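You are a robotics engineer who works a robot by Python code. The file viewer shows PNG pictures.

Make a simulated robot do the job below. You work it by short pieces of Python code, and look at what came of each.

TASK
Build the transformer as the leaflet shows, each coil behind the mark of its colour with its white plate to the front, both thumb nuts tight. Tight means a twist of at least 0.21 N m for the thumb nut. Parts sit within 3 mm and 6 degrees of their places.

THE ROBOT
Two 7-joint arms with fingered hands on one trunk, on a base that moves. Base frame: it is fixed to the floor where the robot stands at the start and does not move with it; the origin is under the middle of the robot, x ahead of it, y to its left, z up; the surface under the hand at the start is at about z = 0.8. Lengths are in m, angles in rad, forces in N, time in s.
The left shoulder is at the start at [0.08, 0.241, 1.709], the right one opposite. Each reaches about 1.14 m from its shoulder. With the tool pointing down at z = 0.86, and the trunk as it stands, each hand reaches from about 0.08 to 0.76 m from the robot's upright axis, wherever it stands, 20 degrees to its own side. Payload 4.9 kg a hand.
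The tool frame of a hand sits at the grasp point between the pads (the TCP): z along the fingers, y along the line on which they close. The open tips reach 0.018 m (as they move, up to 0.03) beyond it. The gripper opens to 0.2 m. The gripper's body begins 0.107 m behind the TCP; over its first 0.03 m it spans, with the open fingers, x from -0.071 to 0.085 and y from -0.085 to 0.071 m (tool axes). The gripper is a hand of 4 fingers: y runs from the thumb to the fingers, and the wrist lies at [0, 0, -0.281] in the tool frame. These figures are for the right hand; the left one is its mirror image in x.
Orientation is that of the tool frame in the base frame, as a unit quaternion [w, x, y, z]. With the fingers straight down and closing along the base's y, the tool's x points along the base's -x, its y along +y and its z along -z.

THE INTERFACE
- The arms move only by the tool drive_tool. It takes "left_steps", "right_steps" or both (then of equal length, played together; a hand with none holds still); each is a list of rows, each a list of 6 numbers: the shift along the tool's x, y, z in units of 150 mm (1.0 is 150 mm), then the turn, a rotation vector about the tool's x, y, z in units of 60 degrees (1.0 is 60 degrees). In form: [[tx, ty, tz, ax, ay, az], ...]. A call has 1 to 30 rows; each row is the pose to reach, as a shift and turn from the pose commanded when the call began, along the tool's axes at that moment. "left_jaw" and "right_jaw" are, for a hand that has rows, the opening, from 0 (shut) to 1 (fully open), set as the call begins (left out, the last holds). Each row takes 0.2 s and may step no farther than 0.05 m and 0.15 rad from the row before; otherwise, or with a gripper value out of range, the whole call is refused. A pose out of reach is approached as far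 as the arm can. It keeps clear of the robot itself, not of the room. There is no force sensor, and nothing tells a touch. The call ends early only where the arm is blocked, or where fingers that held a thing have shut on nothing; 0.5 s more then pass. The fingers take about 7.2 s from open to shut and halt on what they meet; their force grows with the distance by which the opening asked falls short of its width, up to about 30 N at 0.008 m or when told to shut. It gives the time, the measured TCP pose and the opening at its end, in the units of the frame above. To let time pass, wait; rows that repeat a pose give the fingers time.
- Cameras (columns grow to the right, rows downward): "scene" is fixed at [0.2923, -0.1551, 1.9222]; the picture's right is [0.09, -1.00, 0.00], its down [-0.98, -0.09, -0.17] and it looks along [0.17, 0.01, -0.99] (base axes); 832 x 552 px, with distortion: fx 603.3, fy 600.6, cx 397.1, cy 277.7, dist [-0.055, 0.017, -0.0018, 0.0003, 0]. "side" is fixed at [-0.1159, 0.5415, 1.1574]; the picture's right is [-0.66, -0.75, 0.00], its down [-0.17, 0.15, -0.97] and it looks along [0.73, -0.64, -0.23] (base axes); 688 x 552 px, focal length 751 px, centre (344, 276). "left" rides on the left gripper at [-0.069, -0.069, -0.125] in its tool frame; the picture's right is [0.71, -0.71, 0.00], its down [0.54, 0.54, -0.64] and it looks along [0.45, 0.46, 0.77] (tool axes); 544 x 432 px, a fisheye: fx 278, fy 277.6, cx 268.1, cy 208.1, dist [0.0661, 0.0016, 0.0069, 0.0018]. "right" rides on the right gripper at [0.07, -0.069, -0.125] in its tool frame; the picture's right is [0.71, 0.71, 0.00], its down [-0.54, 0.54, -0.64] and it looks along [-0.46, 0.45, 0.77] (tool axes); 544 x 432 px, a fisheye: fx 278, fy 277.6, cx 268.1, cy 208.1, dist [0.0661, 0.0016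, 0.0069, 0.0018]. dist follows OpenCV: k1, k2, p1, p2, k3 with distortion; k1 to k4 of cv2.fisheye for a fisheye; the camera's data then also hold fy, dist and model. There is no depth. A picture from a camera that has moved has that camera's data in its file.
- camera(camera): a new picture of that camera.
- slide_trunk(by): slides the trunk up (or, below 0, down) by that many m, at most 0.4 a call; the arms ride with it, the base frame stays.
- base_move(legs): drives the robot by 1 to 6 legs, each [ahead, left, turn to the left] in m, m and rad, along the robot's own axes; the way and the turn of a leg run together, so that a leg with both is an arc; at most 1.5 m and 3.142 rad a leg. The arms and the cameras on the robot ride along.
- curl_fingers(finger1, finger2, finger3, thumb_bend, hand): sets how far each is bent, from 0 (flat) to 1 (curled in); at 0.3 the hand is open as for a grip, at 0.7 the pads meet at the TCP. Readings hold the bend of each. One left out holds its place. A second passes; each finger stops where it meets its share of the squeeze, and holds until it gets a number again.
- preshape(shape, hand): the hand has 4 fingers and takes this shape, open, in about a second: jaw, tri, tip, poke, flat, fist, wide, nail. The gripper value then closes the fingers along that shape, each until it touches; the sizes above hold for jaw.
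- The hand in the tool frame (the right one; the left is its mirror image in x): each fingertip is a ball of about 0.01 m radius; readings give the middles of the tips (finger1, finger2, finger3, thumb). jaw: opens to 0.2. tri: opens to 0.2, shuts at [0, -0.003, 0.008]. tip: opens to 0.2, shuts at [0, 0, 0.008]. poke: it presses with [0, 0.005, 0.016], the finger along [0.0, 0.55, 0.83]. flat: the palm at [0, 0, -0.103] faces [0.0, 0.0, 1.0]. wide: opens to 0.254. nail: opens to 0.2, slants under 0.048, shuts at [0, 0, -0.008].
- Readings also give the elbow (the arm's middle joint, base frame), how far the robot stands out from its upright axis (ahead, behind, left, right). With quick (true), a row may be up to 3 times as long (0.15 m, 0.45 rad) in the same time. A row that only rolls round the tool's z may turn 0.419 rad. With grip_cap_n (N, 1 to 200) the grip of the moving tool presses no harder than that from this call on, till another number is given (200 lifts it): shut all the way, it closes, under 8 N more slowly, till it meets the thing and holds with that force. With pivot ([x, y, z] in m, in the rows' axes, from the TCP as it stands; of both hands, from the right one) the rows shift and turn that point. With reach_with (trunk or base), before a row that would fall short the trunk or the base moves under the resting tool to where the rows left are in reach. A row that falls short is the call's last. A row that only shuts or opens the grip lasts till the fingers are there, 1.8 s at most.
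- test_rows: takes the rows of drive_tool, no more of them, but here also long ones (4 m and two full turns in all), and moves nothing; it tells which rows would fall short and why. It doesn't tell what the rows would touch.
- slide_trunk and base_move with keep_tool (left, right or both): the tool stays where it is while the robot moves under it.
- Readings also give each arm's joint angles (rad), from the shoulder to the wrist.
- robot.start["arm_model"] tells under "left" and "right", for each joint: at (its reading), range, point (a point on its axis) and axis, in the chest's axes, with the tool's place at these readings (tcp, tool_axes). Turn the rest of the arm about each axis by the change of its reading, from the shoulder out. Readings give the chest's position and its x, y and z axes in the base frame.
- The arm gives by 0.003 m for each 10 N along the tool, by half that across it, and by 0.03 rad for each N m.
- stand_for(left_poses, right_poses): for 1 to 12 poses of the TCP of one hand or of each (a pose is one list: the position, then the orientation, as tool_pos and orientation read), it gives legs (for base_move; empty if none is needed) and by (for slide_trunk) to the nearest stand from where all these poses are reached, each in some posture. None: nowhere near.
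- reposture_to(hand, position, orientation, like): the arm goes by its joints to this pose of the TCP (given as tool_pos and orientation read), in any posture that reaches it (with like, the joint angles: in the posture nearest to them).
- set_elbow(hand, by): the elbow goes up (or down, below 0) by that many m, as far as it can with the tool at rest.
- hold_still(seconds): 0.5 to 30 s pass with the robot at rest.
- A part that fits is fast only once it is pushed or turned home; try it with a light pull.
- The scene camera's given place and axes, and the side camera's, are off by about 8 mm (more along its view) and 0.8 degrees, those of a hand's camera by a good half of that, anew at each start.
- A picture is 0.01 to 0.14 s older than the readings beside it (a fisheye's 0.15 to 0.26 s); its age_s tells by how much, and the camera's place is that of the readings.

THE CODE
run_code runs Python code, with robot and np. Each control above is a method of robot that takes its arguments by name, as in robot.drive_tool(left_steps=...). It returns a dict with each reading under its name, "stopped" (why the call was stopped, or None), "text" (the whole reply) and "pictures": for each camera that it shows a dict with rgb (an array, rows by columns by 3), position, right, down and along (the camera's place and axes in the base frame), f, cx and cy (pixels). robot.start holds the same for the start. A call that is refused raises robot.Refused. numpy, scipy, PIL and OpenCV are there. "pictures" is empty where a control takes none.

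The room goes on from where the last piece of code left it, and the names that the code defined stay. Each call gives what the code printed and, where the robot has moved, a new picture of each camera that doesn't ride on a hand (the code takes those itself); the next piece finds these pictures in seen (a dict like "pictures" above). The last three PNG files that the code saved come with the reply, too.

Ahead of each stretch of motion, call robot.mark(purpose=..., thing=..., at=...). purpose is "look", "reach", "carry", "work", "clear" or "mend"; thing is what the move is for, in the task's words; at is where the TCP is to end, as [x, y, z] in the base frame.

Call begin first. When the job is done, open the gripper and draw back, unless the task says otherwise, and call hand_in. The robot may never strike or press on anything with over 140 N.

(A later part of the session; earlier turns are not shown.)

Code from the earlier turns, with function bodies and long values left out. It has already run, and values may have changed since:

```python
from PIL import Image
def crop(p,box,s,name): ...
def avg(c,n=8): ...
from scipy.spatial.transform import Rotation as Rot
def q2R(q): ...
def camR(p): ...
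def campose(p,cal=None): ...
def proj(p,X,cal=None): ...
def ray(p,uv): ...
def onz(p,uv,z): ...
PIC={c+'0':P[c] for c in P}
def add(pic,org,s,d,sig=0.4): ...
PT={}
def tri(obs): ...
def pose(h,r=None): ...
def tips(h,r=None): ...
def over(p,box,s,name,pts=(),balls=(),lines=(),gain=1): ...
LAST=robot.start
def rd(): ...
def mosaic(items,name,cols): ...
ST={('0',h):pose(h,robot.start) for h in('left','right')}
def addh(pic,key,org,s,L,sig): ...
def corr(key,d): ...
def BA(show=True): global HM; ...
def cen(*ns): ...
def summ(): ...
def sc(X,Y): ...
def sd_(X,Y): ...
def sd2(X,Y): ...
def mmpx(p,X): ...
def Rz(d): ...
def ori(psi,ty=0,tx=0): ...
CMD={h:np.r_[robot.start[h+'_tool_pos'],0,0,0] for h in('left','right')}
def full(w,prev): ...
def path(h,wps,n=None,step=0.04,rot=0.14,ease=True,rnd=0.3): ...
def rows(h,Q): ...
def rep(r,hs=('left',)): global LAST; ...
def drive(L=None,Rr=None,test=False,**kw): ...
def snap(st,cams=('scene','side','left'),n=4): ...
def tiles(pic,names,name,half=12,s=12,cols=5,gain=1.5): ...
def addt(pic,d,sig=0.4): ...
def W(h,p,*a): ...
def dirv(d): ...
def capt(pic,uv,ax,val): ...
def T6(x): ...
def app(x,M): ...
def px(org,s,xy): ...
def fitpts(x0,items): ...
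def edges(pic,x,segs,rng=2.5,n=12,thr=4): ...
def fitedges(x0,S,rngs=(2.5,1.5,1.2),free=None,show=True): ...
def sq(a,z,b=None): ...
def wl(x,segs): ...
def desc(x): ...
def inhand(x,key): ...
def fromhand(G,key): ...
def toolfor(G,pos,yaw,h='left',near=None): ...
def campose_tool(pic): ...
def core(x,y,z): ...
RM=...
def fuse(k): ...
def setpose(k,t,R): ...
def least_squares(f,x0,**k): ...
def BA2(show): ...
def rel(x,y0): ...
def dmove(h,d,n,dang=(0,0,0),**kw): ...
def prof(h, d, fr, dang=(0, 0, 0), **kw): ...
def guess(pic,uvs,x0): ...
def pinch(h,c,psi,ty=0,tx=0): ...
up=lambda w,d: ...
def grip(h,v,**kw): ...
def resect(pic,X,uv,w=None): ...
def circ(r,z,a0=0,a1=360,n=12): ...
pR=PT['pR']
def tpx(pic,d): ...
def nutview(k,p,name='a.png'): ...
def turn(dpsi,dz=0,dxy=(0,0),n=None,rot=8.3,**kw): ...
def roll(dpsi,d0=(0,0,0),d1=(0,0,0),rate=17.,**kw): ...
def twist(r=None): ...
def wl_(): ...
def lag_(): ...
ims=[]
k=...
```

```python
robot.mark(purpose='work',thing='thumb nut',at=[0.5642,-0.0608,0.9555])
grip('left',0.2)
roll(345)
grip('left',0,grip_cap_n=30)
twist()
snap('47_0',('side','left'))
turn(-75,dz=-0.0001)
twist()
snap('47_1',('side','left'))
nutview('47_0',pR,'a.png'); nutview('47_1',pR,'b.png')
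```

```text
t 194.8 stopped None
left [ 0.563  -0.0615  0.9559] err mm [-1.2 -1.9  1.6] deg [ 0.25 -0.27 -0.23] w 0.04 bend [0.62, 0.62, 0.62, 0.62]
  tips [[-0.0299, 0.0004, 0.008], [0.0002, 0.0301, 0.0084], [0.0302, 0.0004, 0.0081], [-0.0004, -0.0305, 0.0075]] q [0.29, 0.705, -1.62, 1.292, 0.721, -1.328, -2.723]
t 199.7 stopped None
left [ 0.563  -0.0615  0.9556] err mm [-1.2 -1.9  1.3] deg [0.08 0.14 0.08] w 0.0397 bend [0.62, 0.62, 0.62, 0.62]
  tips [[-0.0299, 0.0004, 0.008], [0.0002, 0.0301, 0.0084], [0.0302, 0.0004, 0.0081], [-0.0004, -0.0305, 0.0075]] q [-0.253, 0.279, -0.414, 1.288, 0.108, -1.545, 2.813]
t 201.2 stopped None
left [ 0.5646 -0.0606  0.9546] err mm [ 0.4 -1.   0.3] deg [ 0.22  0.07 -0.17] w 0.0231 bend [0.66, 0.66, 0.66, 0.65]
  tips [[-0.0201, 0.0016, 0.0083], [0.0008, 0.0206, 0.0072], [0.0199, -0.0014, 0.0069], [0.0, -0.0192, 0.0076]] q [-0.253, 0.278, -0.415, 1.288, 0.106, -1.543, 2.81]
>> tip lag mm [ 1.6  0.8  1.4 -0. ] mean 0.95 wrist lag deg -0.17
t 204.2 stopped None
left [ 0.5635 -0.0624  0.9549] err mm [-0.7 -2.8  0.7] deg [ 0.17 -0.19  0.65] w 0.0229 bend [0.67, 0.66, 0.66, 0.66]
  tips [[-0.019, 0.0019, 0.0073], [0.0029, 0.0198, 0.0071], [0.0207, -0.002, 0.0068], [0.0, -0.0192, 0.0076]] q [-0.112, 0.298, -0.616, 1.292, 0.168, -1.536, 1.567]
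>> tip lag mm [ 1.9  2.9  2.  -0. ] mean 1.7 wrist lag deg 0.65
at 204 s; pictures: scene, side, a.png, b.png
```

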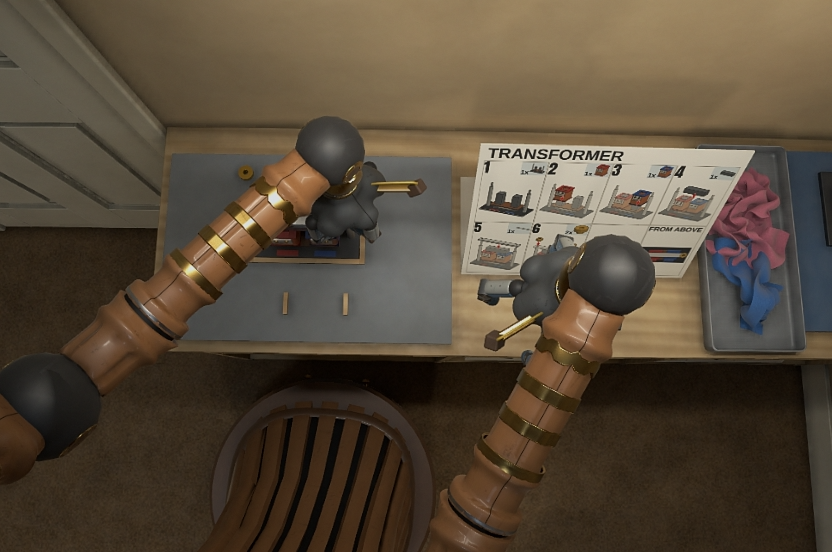

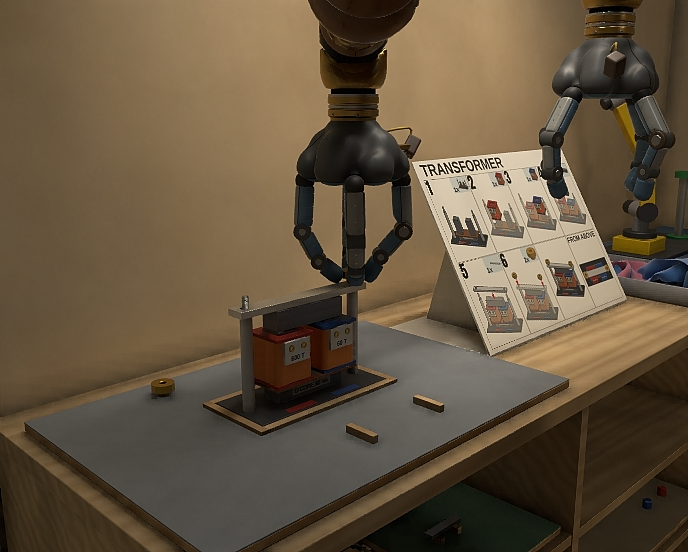

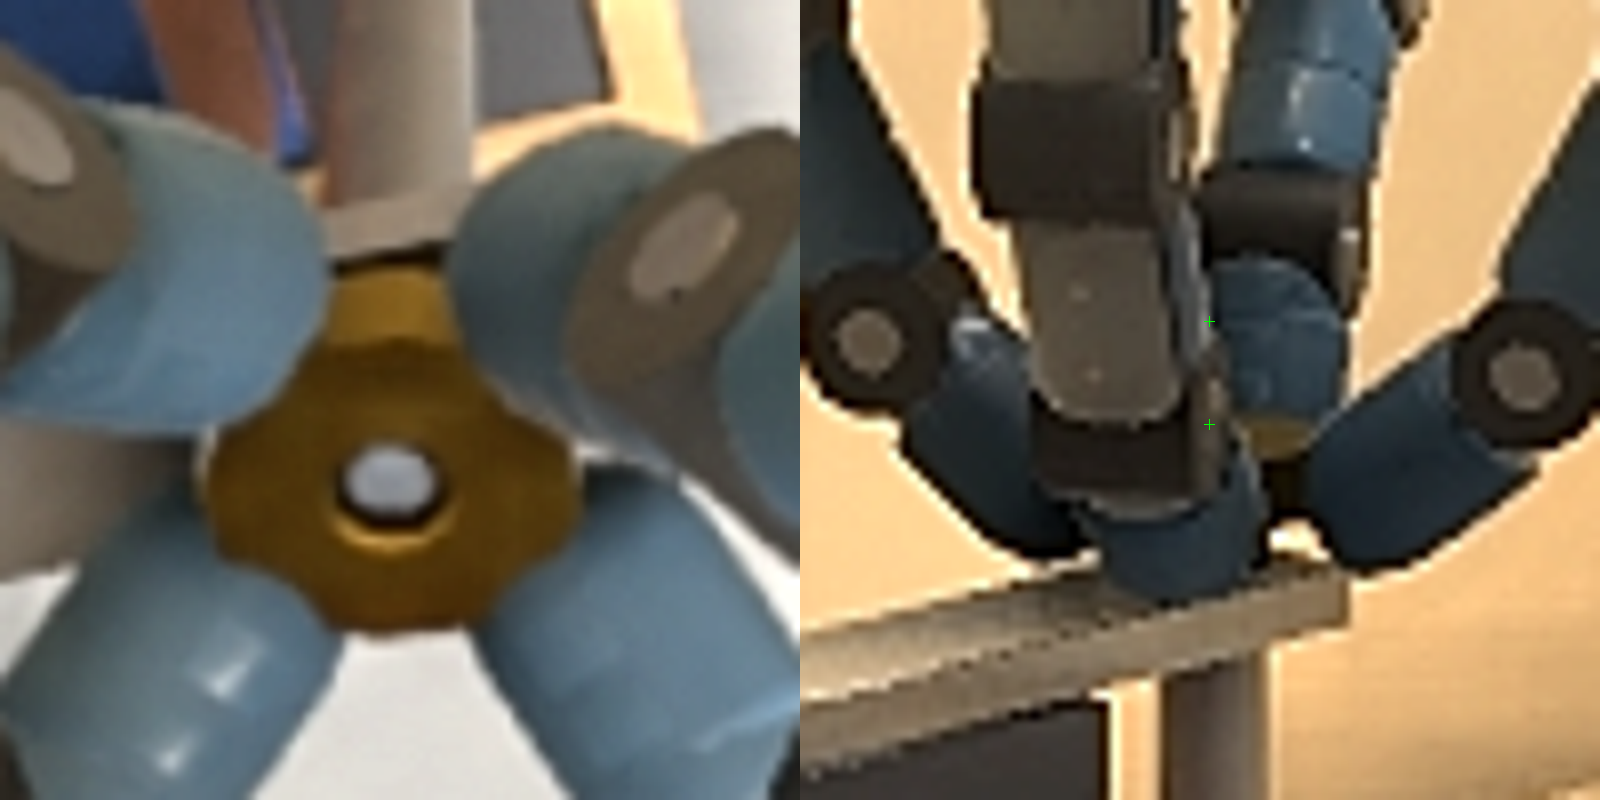

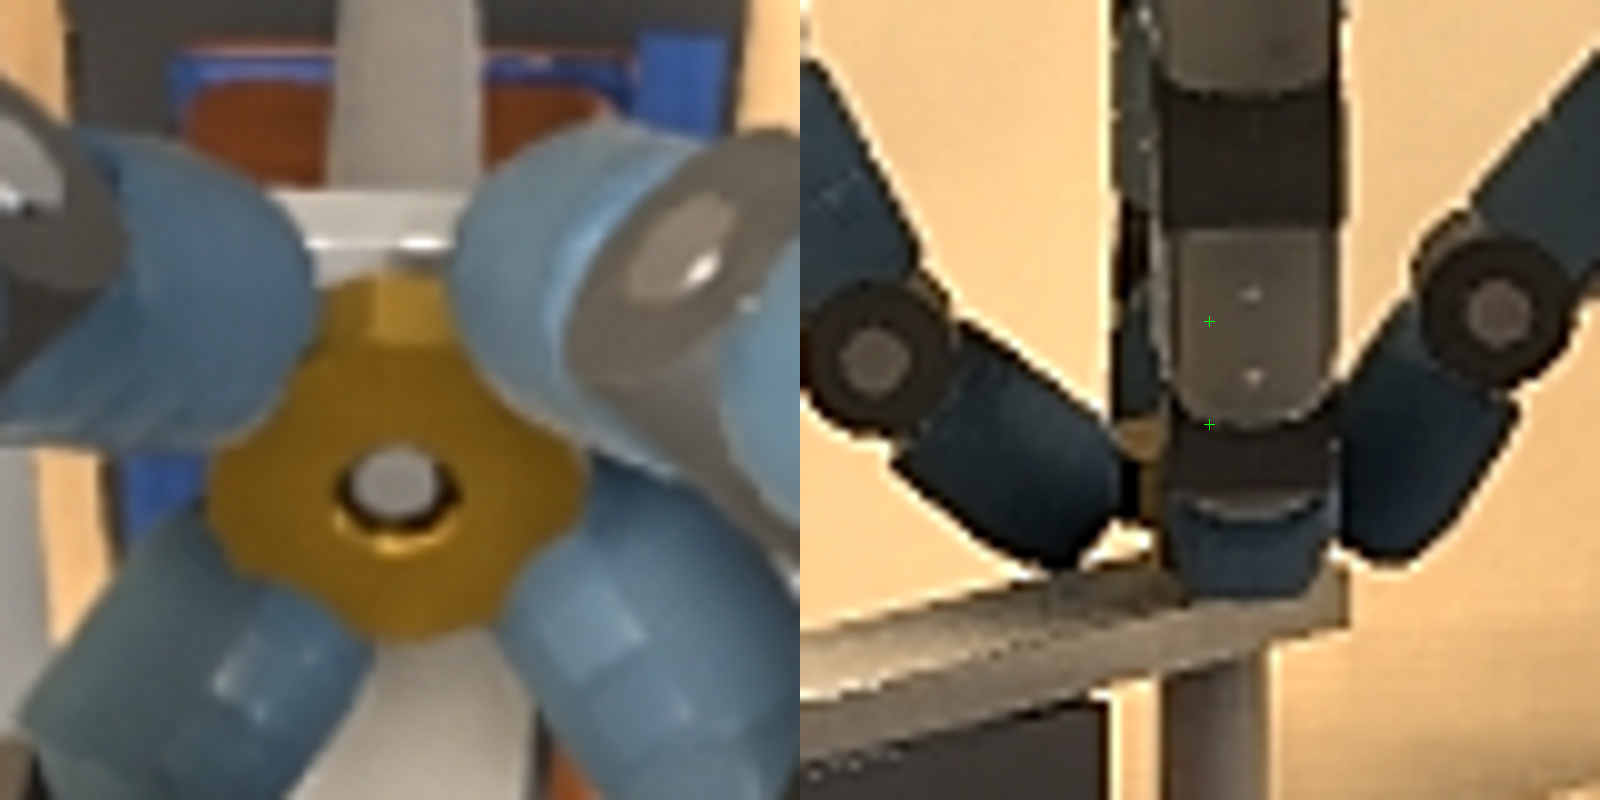

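```python
turn(-40)
twist()
snap('47_2',('side','left'))
nutview('47_2',pR,'a.png')
mosaic([over(PIC['left'+k],(235,160,295,220),9,None,gain=2.2) for k in ('47_0','47_1','47_2')],'b.png',3)
for k in ('46_2','47_0','47_1','47_2'):
    p=PIC['left'+k]; print(k, np.degrees(Rot.from_matrix(camR(p)@RM['left'].T@ST[(k,'left')][1].T).as_rotvec()).round(2))
```

```text
t 205.9 stopped None
left [ 0.5629 -0.0615  0.9546] err mm [-1.3 -1.9  0.4] deg [0.07 0.09 0.73] w 0.0226 bend [0.67, 0.66, 0.66, 0.66]
  tips [[-0.0191, 0.0013, 0.0069], [0.0025, 0.0196, 0.0065], [0.0207, -0.002, 0.0068], [-0.0001, -0.0187, 0.0077]] q [-0.044, 0.314, -0.712, 1.292, 0.202, -1.532, 0.895]
>> tip lag mm [1.3 2.5 2.  0.1] mean 1.48 wrist lag deg 0.73
46_2 [-0.13  0.09 -0.08]
47_0 [-0.09  0.01 -0.17]
47_1 [-0.03  0.11  0.02]
47_2 [ 0.03  0.03 -0.03]
at 206 s; pictures: scene, side, a.png, b.png
```

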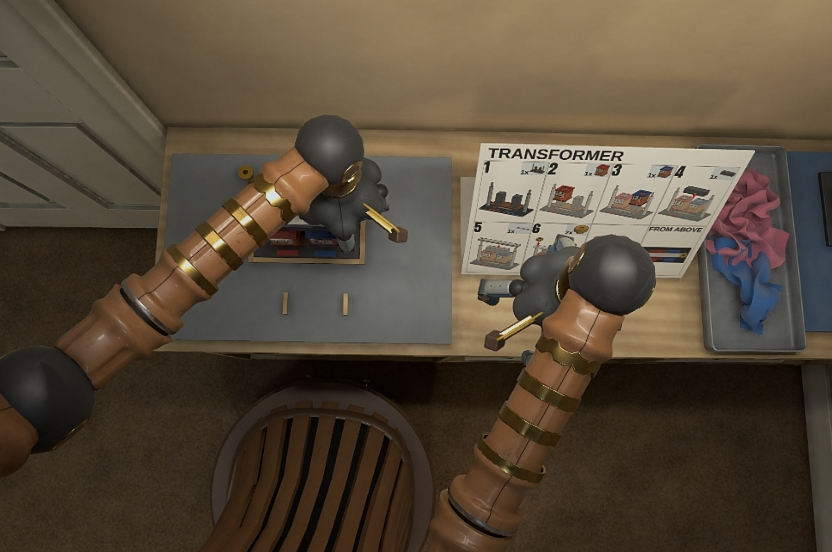

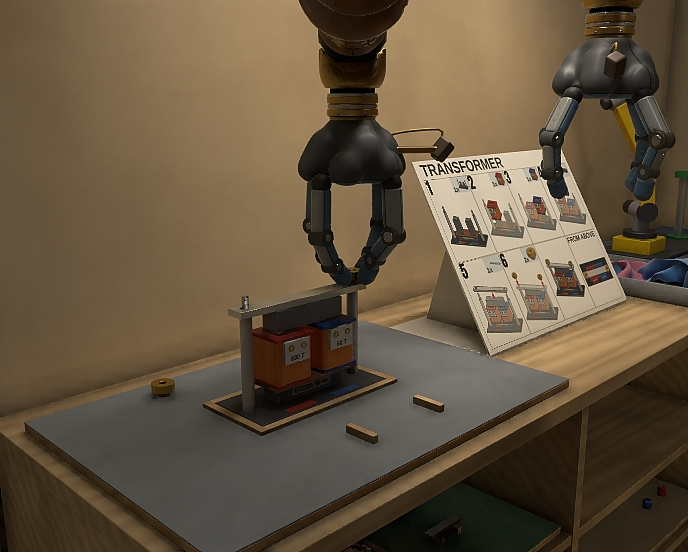

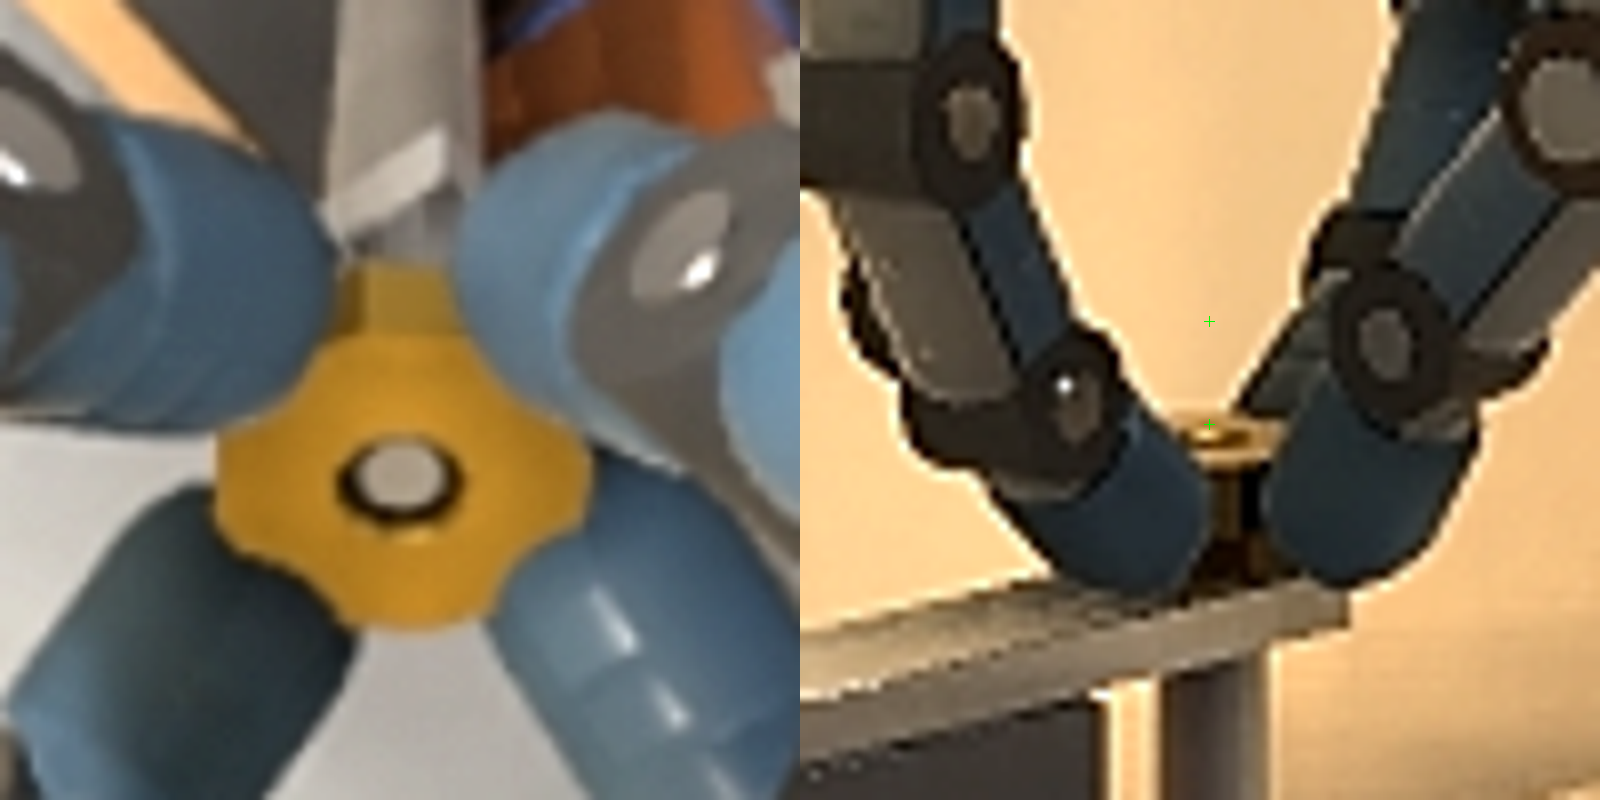

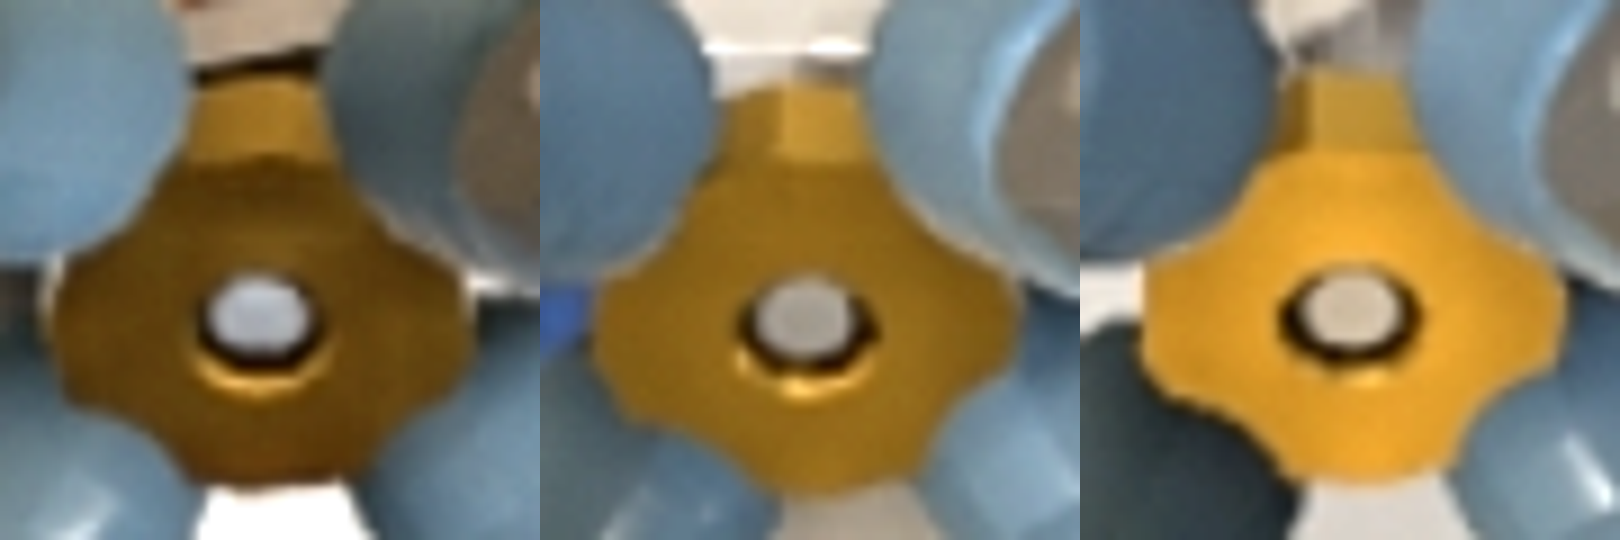

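```python
def psi_of(R): 
    return np.degrees(Rot.from_matrix(R@ori(0,0,0).T).as_euler('zyx'))[0]
for (k,h),(t,R) in ST.items():
    if h=='left' and k[:2] in('43','44','45','46','47') and 'left'+k in PIC:
        p=PIC['left'+k]; print(k, round(psi_of(R),2), round(psi_of(camR(p)@RM['left'].T),2), t.round(4))
turn(-14)
twist()
snap('47_3',('side','left'))
print(psi_of(camR(PIC['left47_3'])@RM['left'].T), CMD['left'])
mosaic([over(PIC['left'+k],(235,160,295,220),9,None,gain=2.2) for k in ('47_1','47_2','47_3')],'b.png',3)
```

```text
43 43.79 43.75 [ 0.5644 -0.0603  0.9555]
44 33.97 33.92 [ 0.5626 -0.06    0.957 ]
45 -175.76 -175.77 [ 0.5645 -0.0599  0.9555]
46_0 138.67 138.76 [ 0.5644 -0.0603  0.9553]
46_1 93.81 93.63 [ 0.5642 -0.0602  0.955 ]
46_2 49.18 49.1 [ 0.5627 -0.0613  0.9554]
47_0 33.83 33.66 [ 0.5646 -0.0606  0.9546]
47_1 -40.35 -40.33 [ 0.5635 -0.0624  0.9549]
47_2 -80.27 -80.3 [ 0.5629 -0.0615  0.9546]
t 207.1 stopped None
left [ 0.5632 -0.0521  0.9578] err mm [-1.   7.5  3.6] deg [0.25 0.07 0.22] w 0.0228 bend [0.71, 0.67, 0.73, 0.66]
  tips [[-0.0108, -0.0186, 0.001], [-0.0024, 0.0201, 0.0077], [0.0078, 0.0088, -0.0008], [-0.0001, -0.0176, 0.006]] q [-0.01, 0.316, -0.749, 1.302, 0.206, -1.539, 0.644]
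>> tip lag mm [-18.6  -2.4  -8.8   0.1] mean -7.42 wrist lag deg 0.22
-94.82183176491978 [  0.5642  -0.0596   0.9542 -95.       0.       0.    ]
at 207 s; pictures: scene, side, b.png
```

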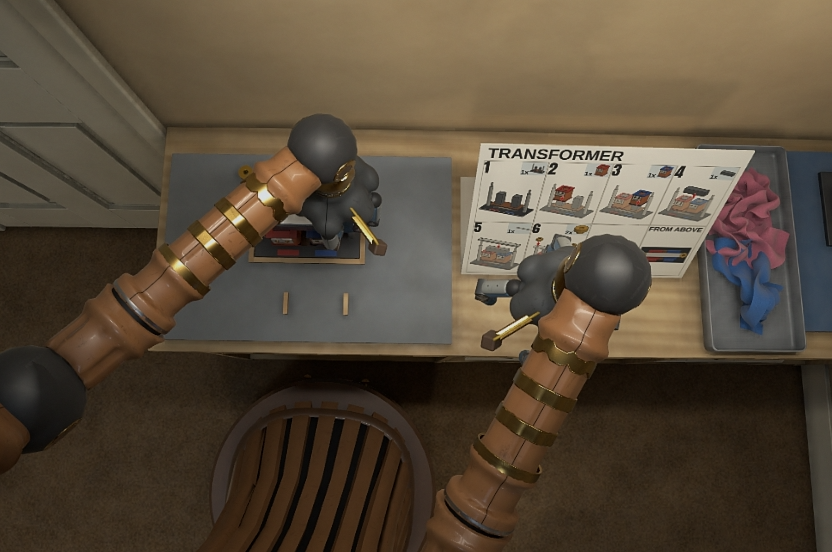

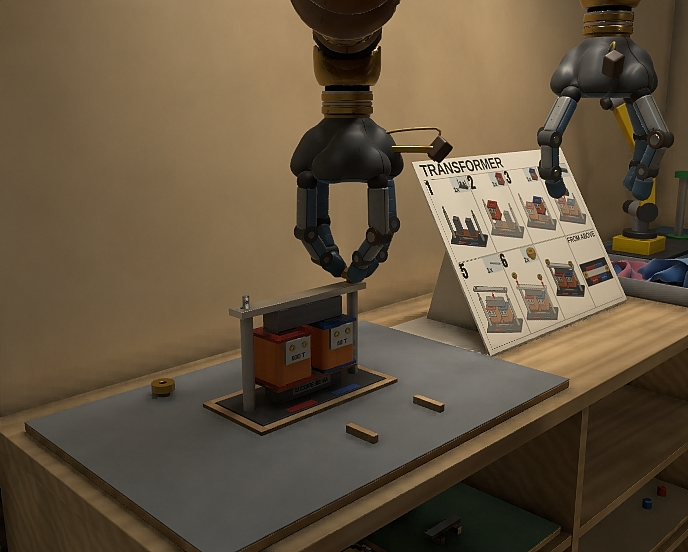

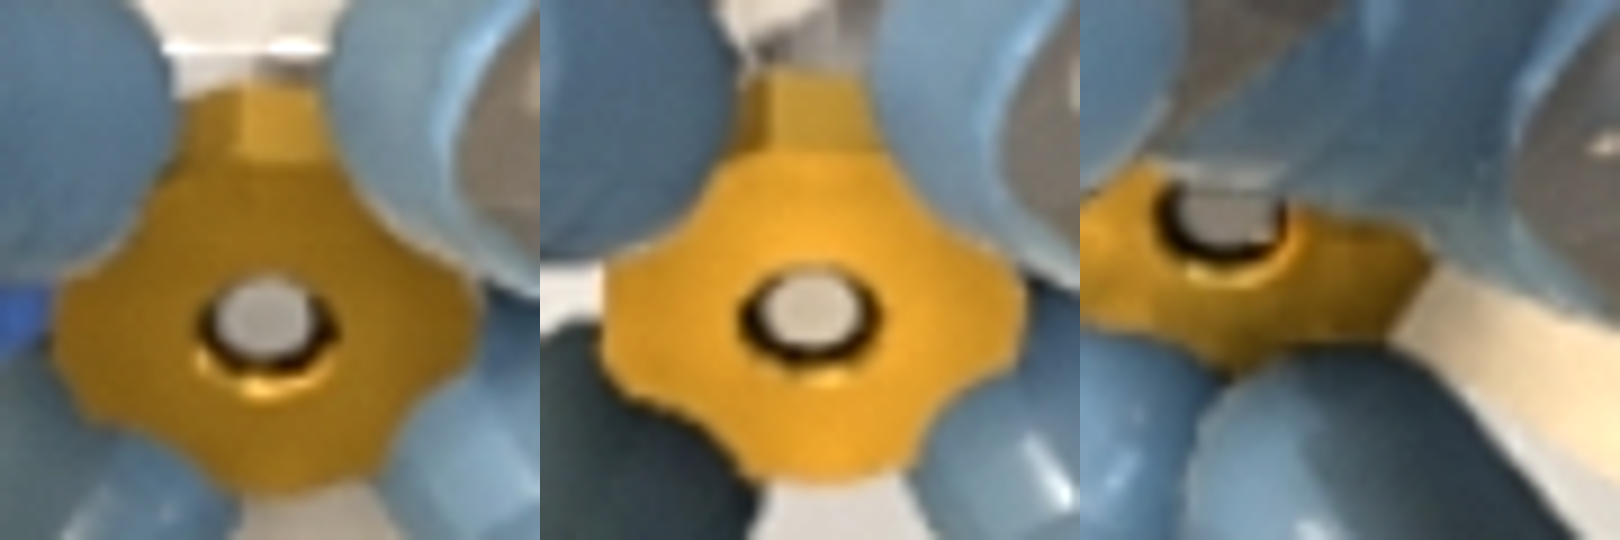

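```python
print(LAST['text'])
print(ST[('47_2','right')][0],ST[('47_3','right')][0],ST[('47_1','right')][0],ST[('46_2','right')][0])
nutview('47_3',pR,'a.png')
Image.fromarray(PIC['left47_3']['rgb']).resize((1088,864)).save('b.png')
mosaic([over(PIC['side'+k],(200,230,420,440),4,None,gain=1.5) for k in ('47_2','47_3')],'c.png',2)
```

```text
clock: 207.1
left_tool_pos: [0.5632, -0.0521, 0.9578]
left_orientation: [-0.002, 0.736, 0.677, 0.001]
left_width: 0.0228
left_shape: jaw
left_bend: [0.71, 0.67, 0.73, 0.66]
left_fingertips: [[-0.0108, -0.0186, 0.001], [-0.0024, 0.0201, 0.0077], [0.0078, 0.0088, -0.0008], [-0.0001, -0.0176, 0.006]]
left_joint angles: [-0.01, 0.316, -0.749, 1.302, 0.206, -1.539, 0.644]
left_elbow: [0.2494, 0.2145, 1.2939]
right_tool_pos: [0.4186, -0.3577, 1.051]
right_orientation: [0.0, 0.766, 0.643, 0.002]
right_width: 0.1192
right_shape: jaw
right_bend: [0.46, 0.46, 0.46, 0.46]
right_fingertips: [[0.0691, -0.0007, 0.0083], [0.0006, 0.069, 0.008], [-0.0698, 0.0, 0.008], [0.0004, -0.0701, 0.0081]]
right_joint angles: [0.579, -0.216, -0.192, 2.049, -0.037, -1.834, -0.225]
right_elbow: [0.0382, -0.2033, 1.2628]
left joints allow a turn about the tool's z of: [4.363, -2.443]
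trunk travel left (down, up): [-0.727, 0.113]
robot x, y, heading: [-0.0008, 0.0009, -0.003]
stands out: [0.64, 0.3, 0.322, 0.467]
chest position: [0.0036, 0.002, 1.7089]
chest axes: [[1.0, 0.0009, -0.0021], [-0.0009, 1.0, -0.0012], [0.0021, 0.0012, 1.0]]
[ 0.4178 -0.3636  1.0485] [ 0.4186 -0.3577  1.051 ] [ 0.4178 -0.3633  1.0486] [ 0.4171 -0.3617  1.0493]
at 207 s; pictures: a.png, b.png, c.png
```

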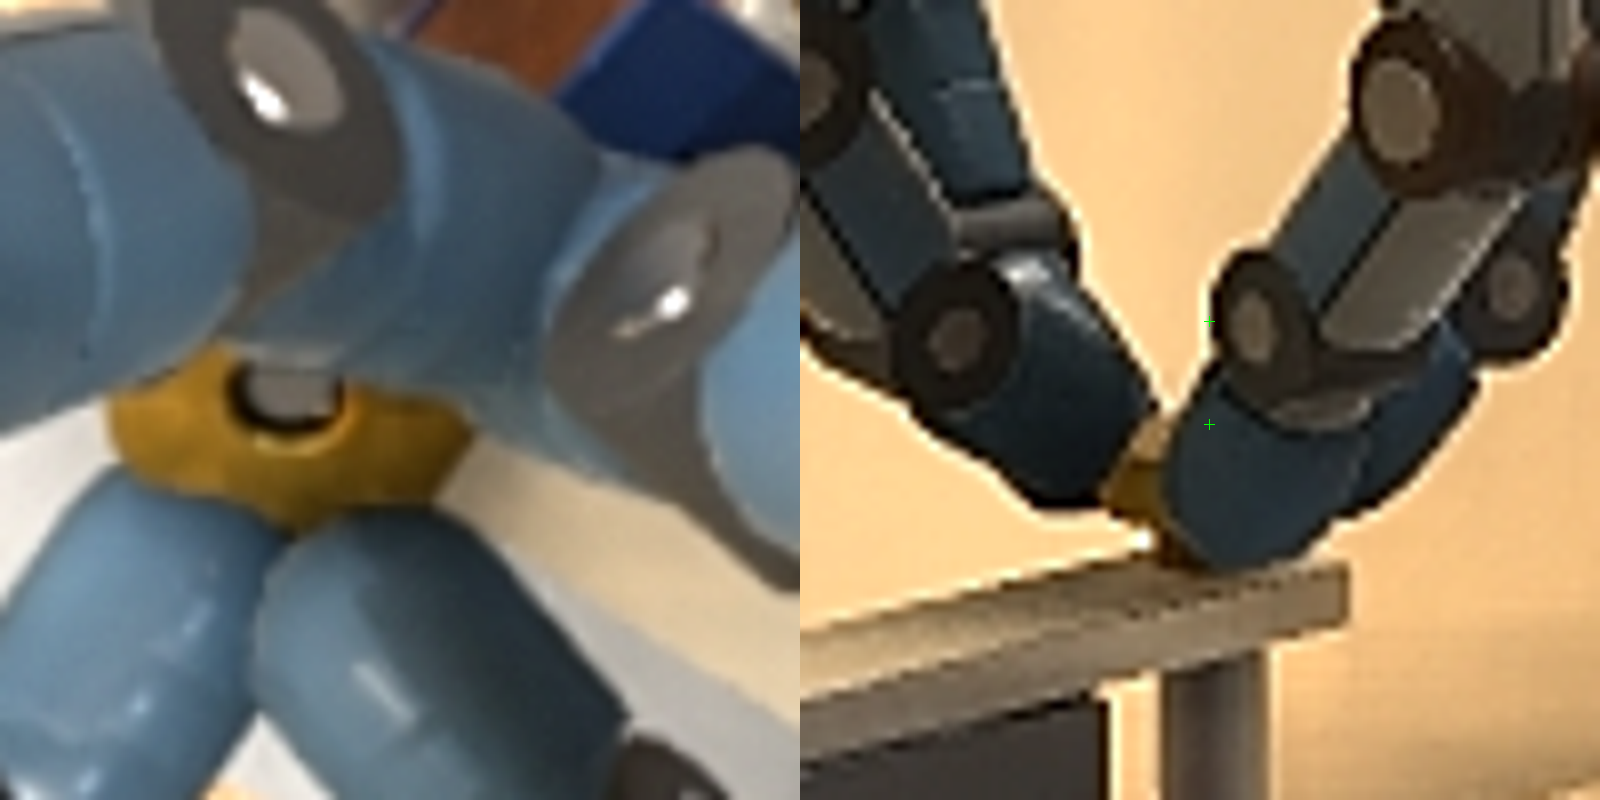

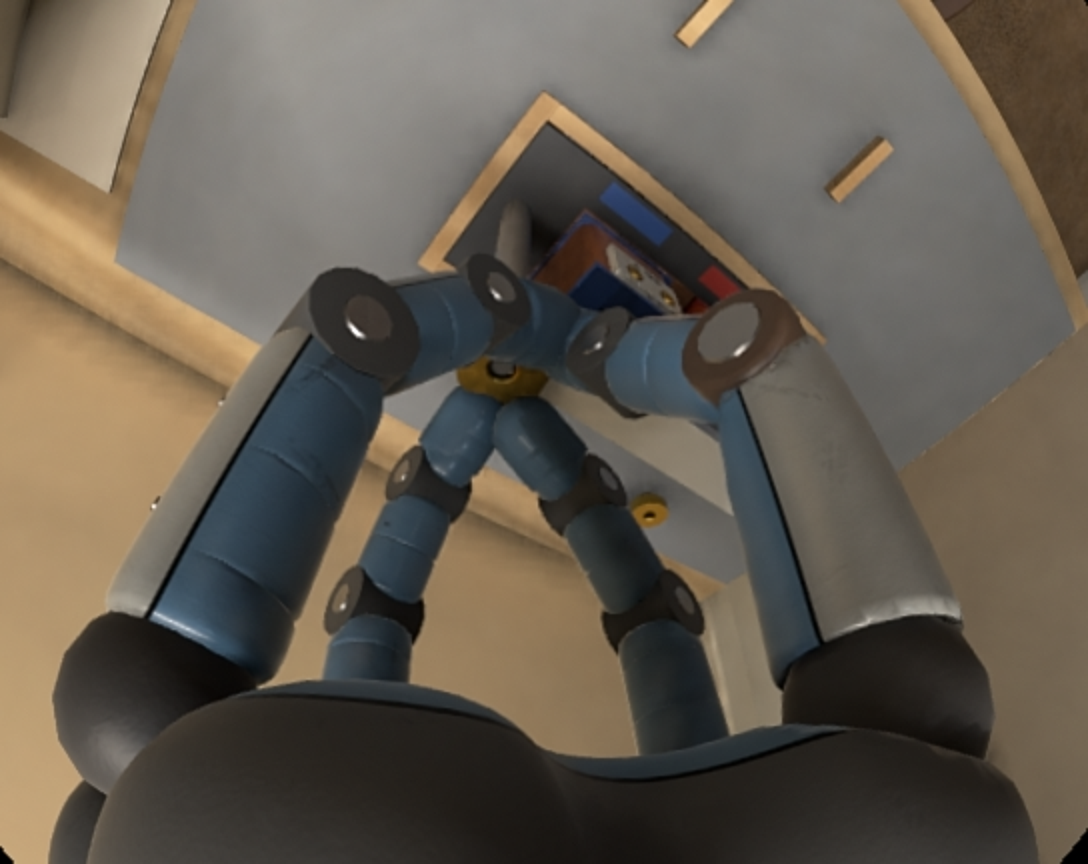

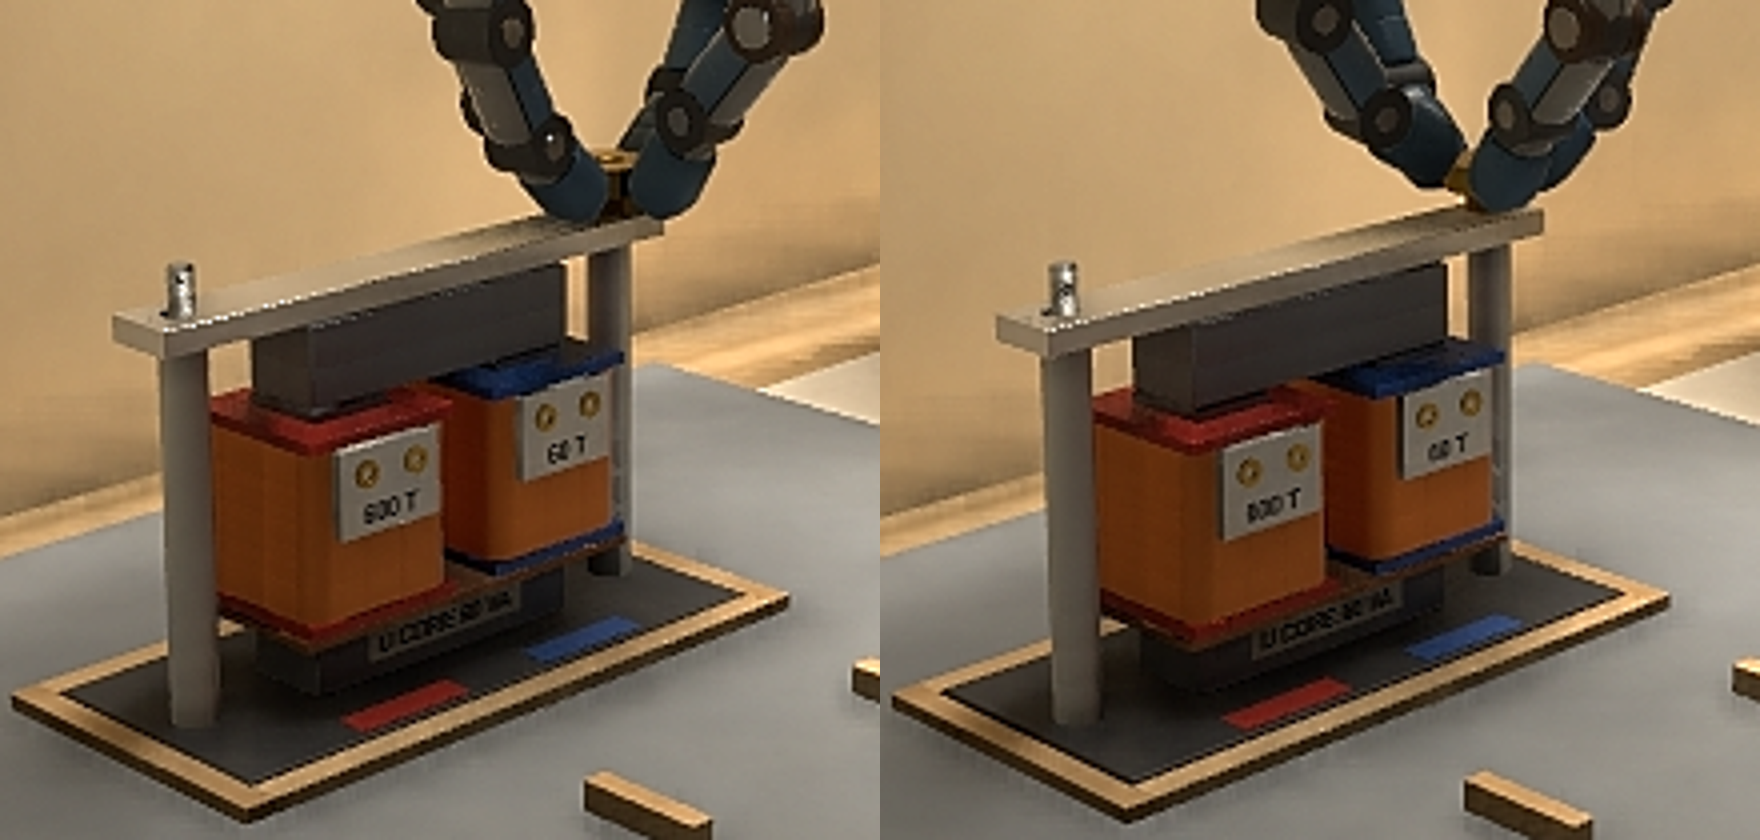

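```python
robot.mark(purpose='clear',thing='thumb nut',at=[0.5642,-0.0608,0.99])
grip('left',0.23)
snap('48',('side','left'))
nutview('48',pR,'a.png')
nA=PT['nA']; print(nA)
Q=path('left',[[0.5642,-0.0596,1.0,-90],W('left',[nA[0],nA[1],1.0],-50),W('left',[nA[0],nA[1],0.856],-45)],step=0.04)
print(Q.round(4)); drive(Q,test=True)
```

```text
t 209.2 stopped None
left [ 0.5645 -0.0608  0.955 ] err mm [ 0.3 -1.2  0.8] deg [ 0.08 -0.08  0.06] w 0.0472 bend [0.61, 0.61, 0.61, 0.6]
  tips [[-0.0322, -0.0001, 0.0082], [0.0004, 0.033, 0.0081], [0.0332, 0.0018, 0.0086], [0.0002, -0.0328, 0.0077]] q [-0.021, 0.321, -0.75, 1.293, 0.215, -1.531, 0.649]
[0.6686 0.1491 0.8265]
[[  0.5642  -0.0596   0.9739 -92.8479   0.       0.    ]
 [  0.5744  -0.039    0.9972 -86.3599   0.       0.    ]
 [  0.592   -0.0038   0.9995 -79.3741   0.       0.    ]
 [  0.6095   0.0315   0.9993 -72.6338   0.       0.    ]
 [  0.6271   0.0668   0.9991 -65.9048   0.       0.    ]
 [  0.6446   0.1021   0.9982 -59.1554   0.       0.    ]
 [  0.6612   0.1356   0.9869 -52.3949   0.       0.    ]
 [  0.6686   0.1503   0.9531 -48.4225   0.       0.    ]
 [  0.6686   0.1503   0.9136 -47.0535   0.       0.    ]
 [  0.6686   0.1503   0.8742 -45.6845   0.       0.    ]
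 [  0.6686   0.1503   0.8545 -45.       0.       0.    ]]
every row is in reach
left fingertips at the last pose, as now bent (base frame): [[0.692, 0.126, 0.848], [0.692, 0.173, 0.848], [0.646, 0.174, 0.848], [0.645, 0.126, 0.848]]
at 209 s; pictures: scene, side, a.png
```

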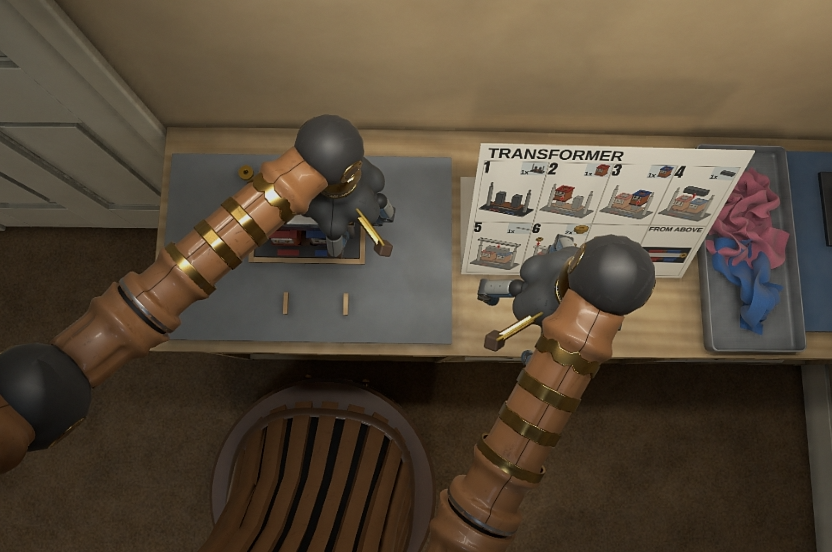

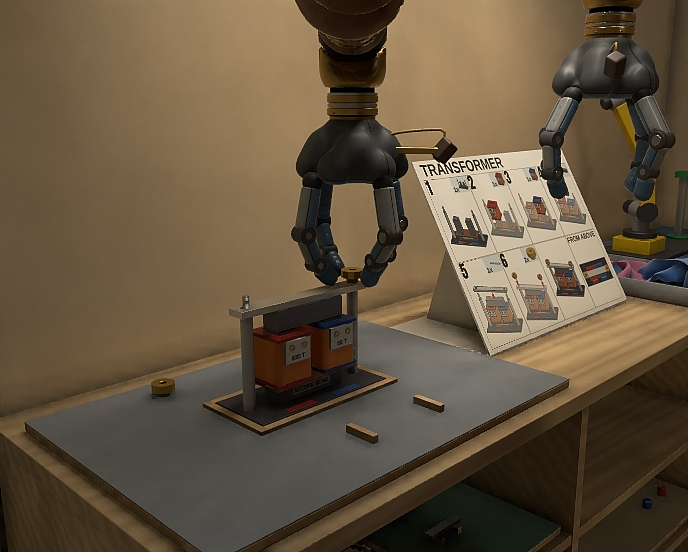

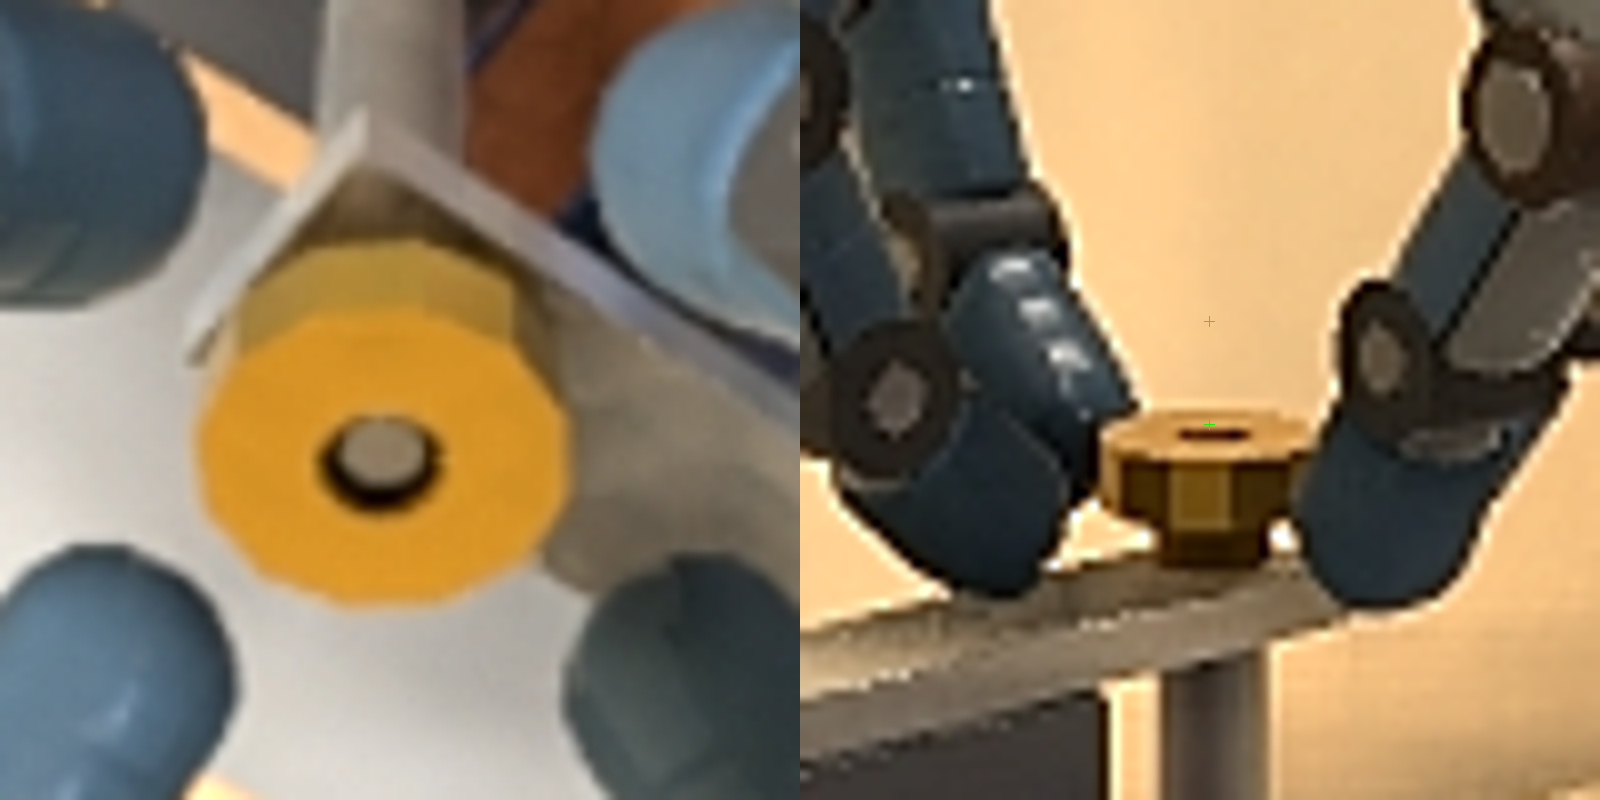

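```python
robot.mark(purpose='reach',thing='thumb nut',at=[0.6686,0.1491,0.8315])
drive(Q)
snap('49',('side','left','scene')); fuse('left49')
p=PIC['left49']; u=proj(p,nA)[0]; print(u, ST[('49','left')][0])
us=proj(PIC['side49'],nA)[0]
circ=lambda c,r:[c+r*np.array([np.cos(a),np.sin(a),0]) for a in np.linspace(0,2*np.pi,40)]
b=(int(u[0])-50,int(u[1])-50,int(u[0])+50,int(u[1])+50); print(b)
mosaic([over(p,b,8,None,pts=[nA],lines=[circ(nA,0.0125)],gain=1.5),over(PIC['side49'],(us[0]-50,us[1]-70,us[0]+50,us[1]+30),8,None,pts=[nA],gain=1.8)],'a.png',2)
```

```text
t 212.5 stopped None
left [0.6681 0.1517 0.8559] err mm [-0.5  1.4  1.4] deg [ 0.19 -0.45 -0.03] w 0.0472 bend [0.61, 0.61, 0.61, 0.6]
  tips [[-0.0322, -0.0001, 0.0082], [0.0004, 0.033, 0.0081], [0.0332, 0.0018, 0.0086], [0.0002, -0.0328, 0.0077]] q [0.101, 0.431, -0.489, 0.829, 0.204, -1.211, 1.063]
[264.8089 167.9102] [0.6684 0.1514 0.8561]
(214, 117, 314, 217)
at 212 s; pictures: scene, side, a.png
```

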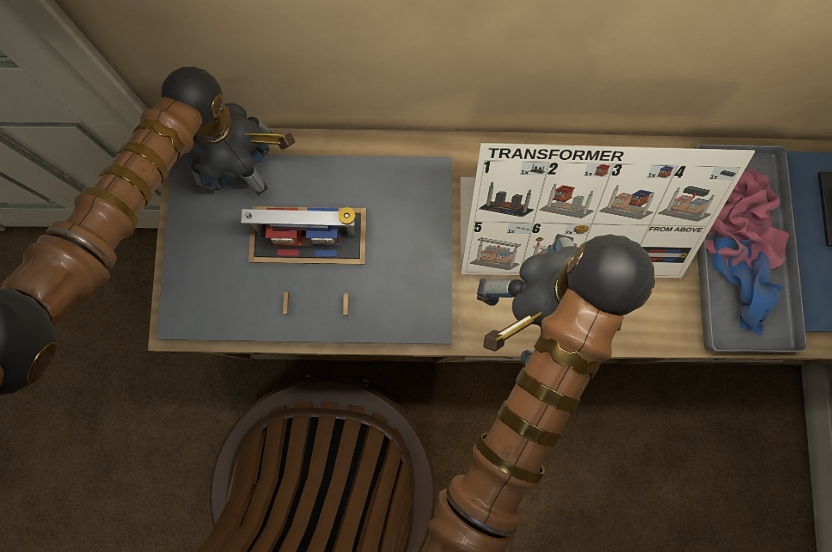

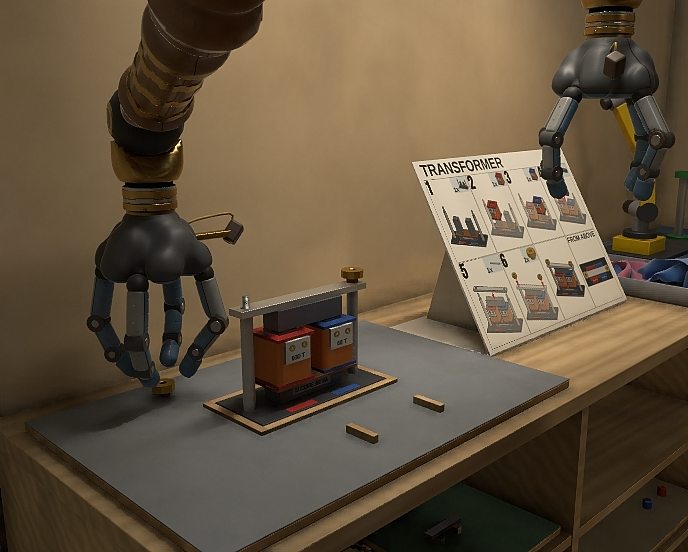

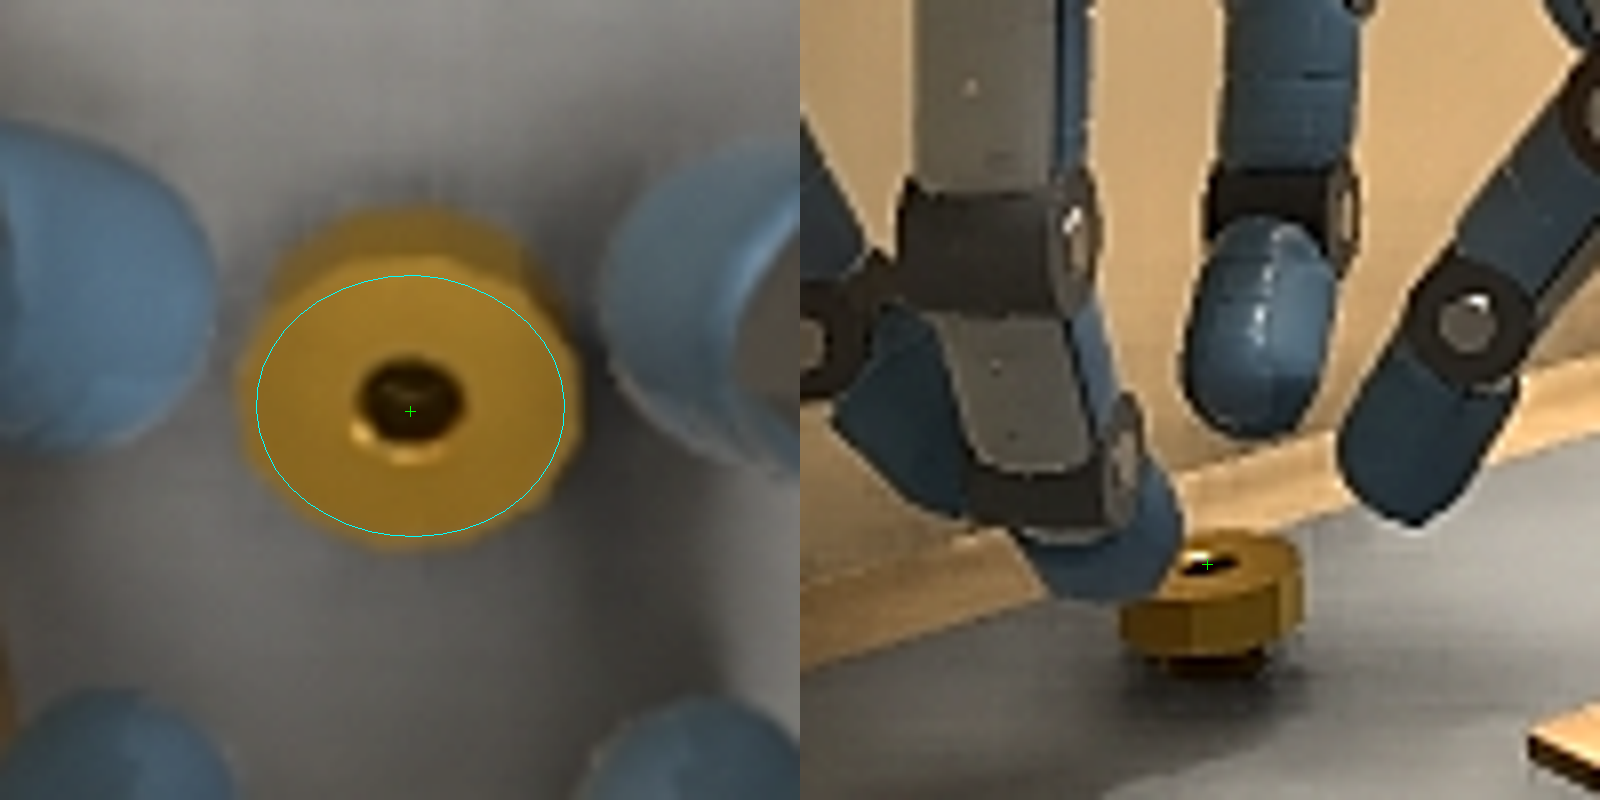

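```python
prof('left',[0,-0.0022,0.830-CMD['left'][2]],[.35,.8,1])
grip('left',0,grip_cap_n=12)
snap('50',('side','left')); fuse('left50')
mosaic([over(PIC['left50'],(215,135,315,235),8,None,pts=[nA],gain=1.8),over(PIC['side50'],(us[0]-50,us[1]-70,us[0]+50,us[1]+30),8,None,pts=[nA],gain=1.8)],'a.png',2)
```

```text
t 213.6 stopped None
left [0.6684 0.1479 0.8333] err mm [-0.2 -0.2  3.3] deg [ 0.29 -0.49 -0.03] w 0.0472 bend [0.61, 0.61, 0.61, 0.6]
  tips [[-0.0322, -0.0001, 0.0082], [0.0004, 0.033, 0.0081], [0.0332, 0.0018, 0.0086], [0.0002, -0.0328, 0.0077]] q [0.054, 0.476, -0.48, 0.688, 0.23, -1.119, 1.065]
t 215.3 stopped None
left [0.6685 0.1479 0.833 ] err mm [-0.1 -0.2  3. ] deg [ 0.19 -0.45 -0.03] w 0.0255 bend [0.67, 0.66, 0.65, 0.65]
  tips [[-0.0186, -0.0001, 0.0064], [0.0012, 0.0194, 0.0079], [0.0224, -0.0011, 0.0071], [-0.0007, -0.0216, 0.0066]] q [0.054, 0.476, -0.482, 0.688, 0.23, -1.119, 1.065]
at 215 s; pictures: scene, side, a.png
```

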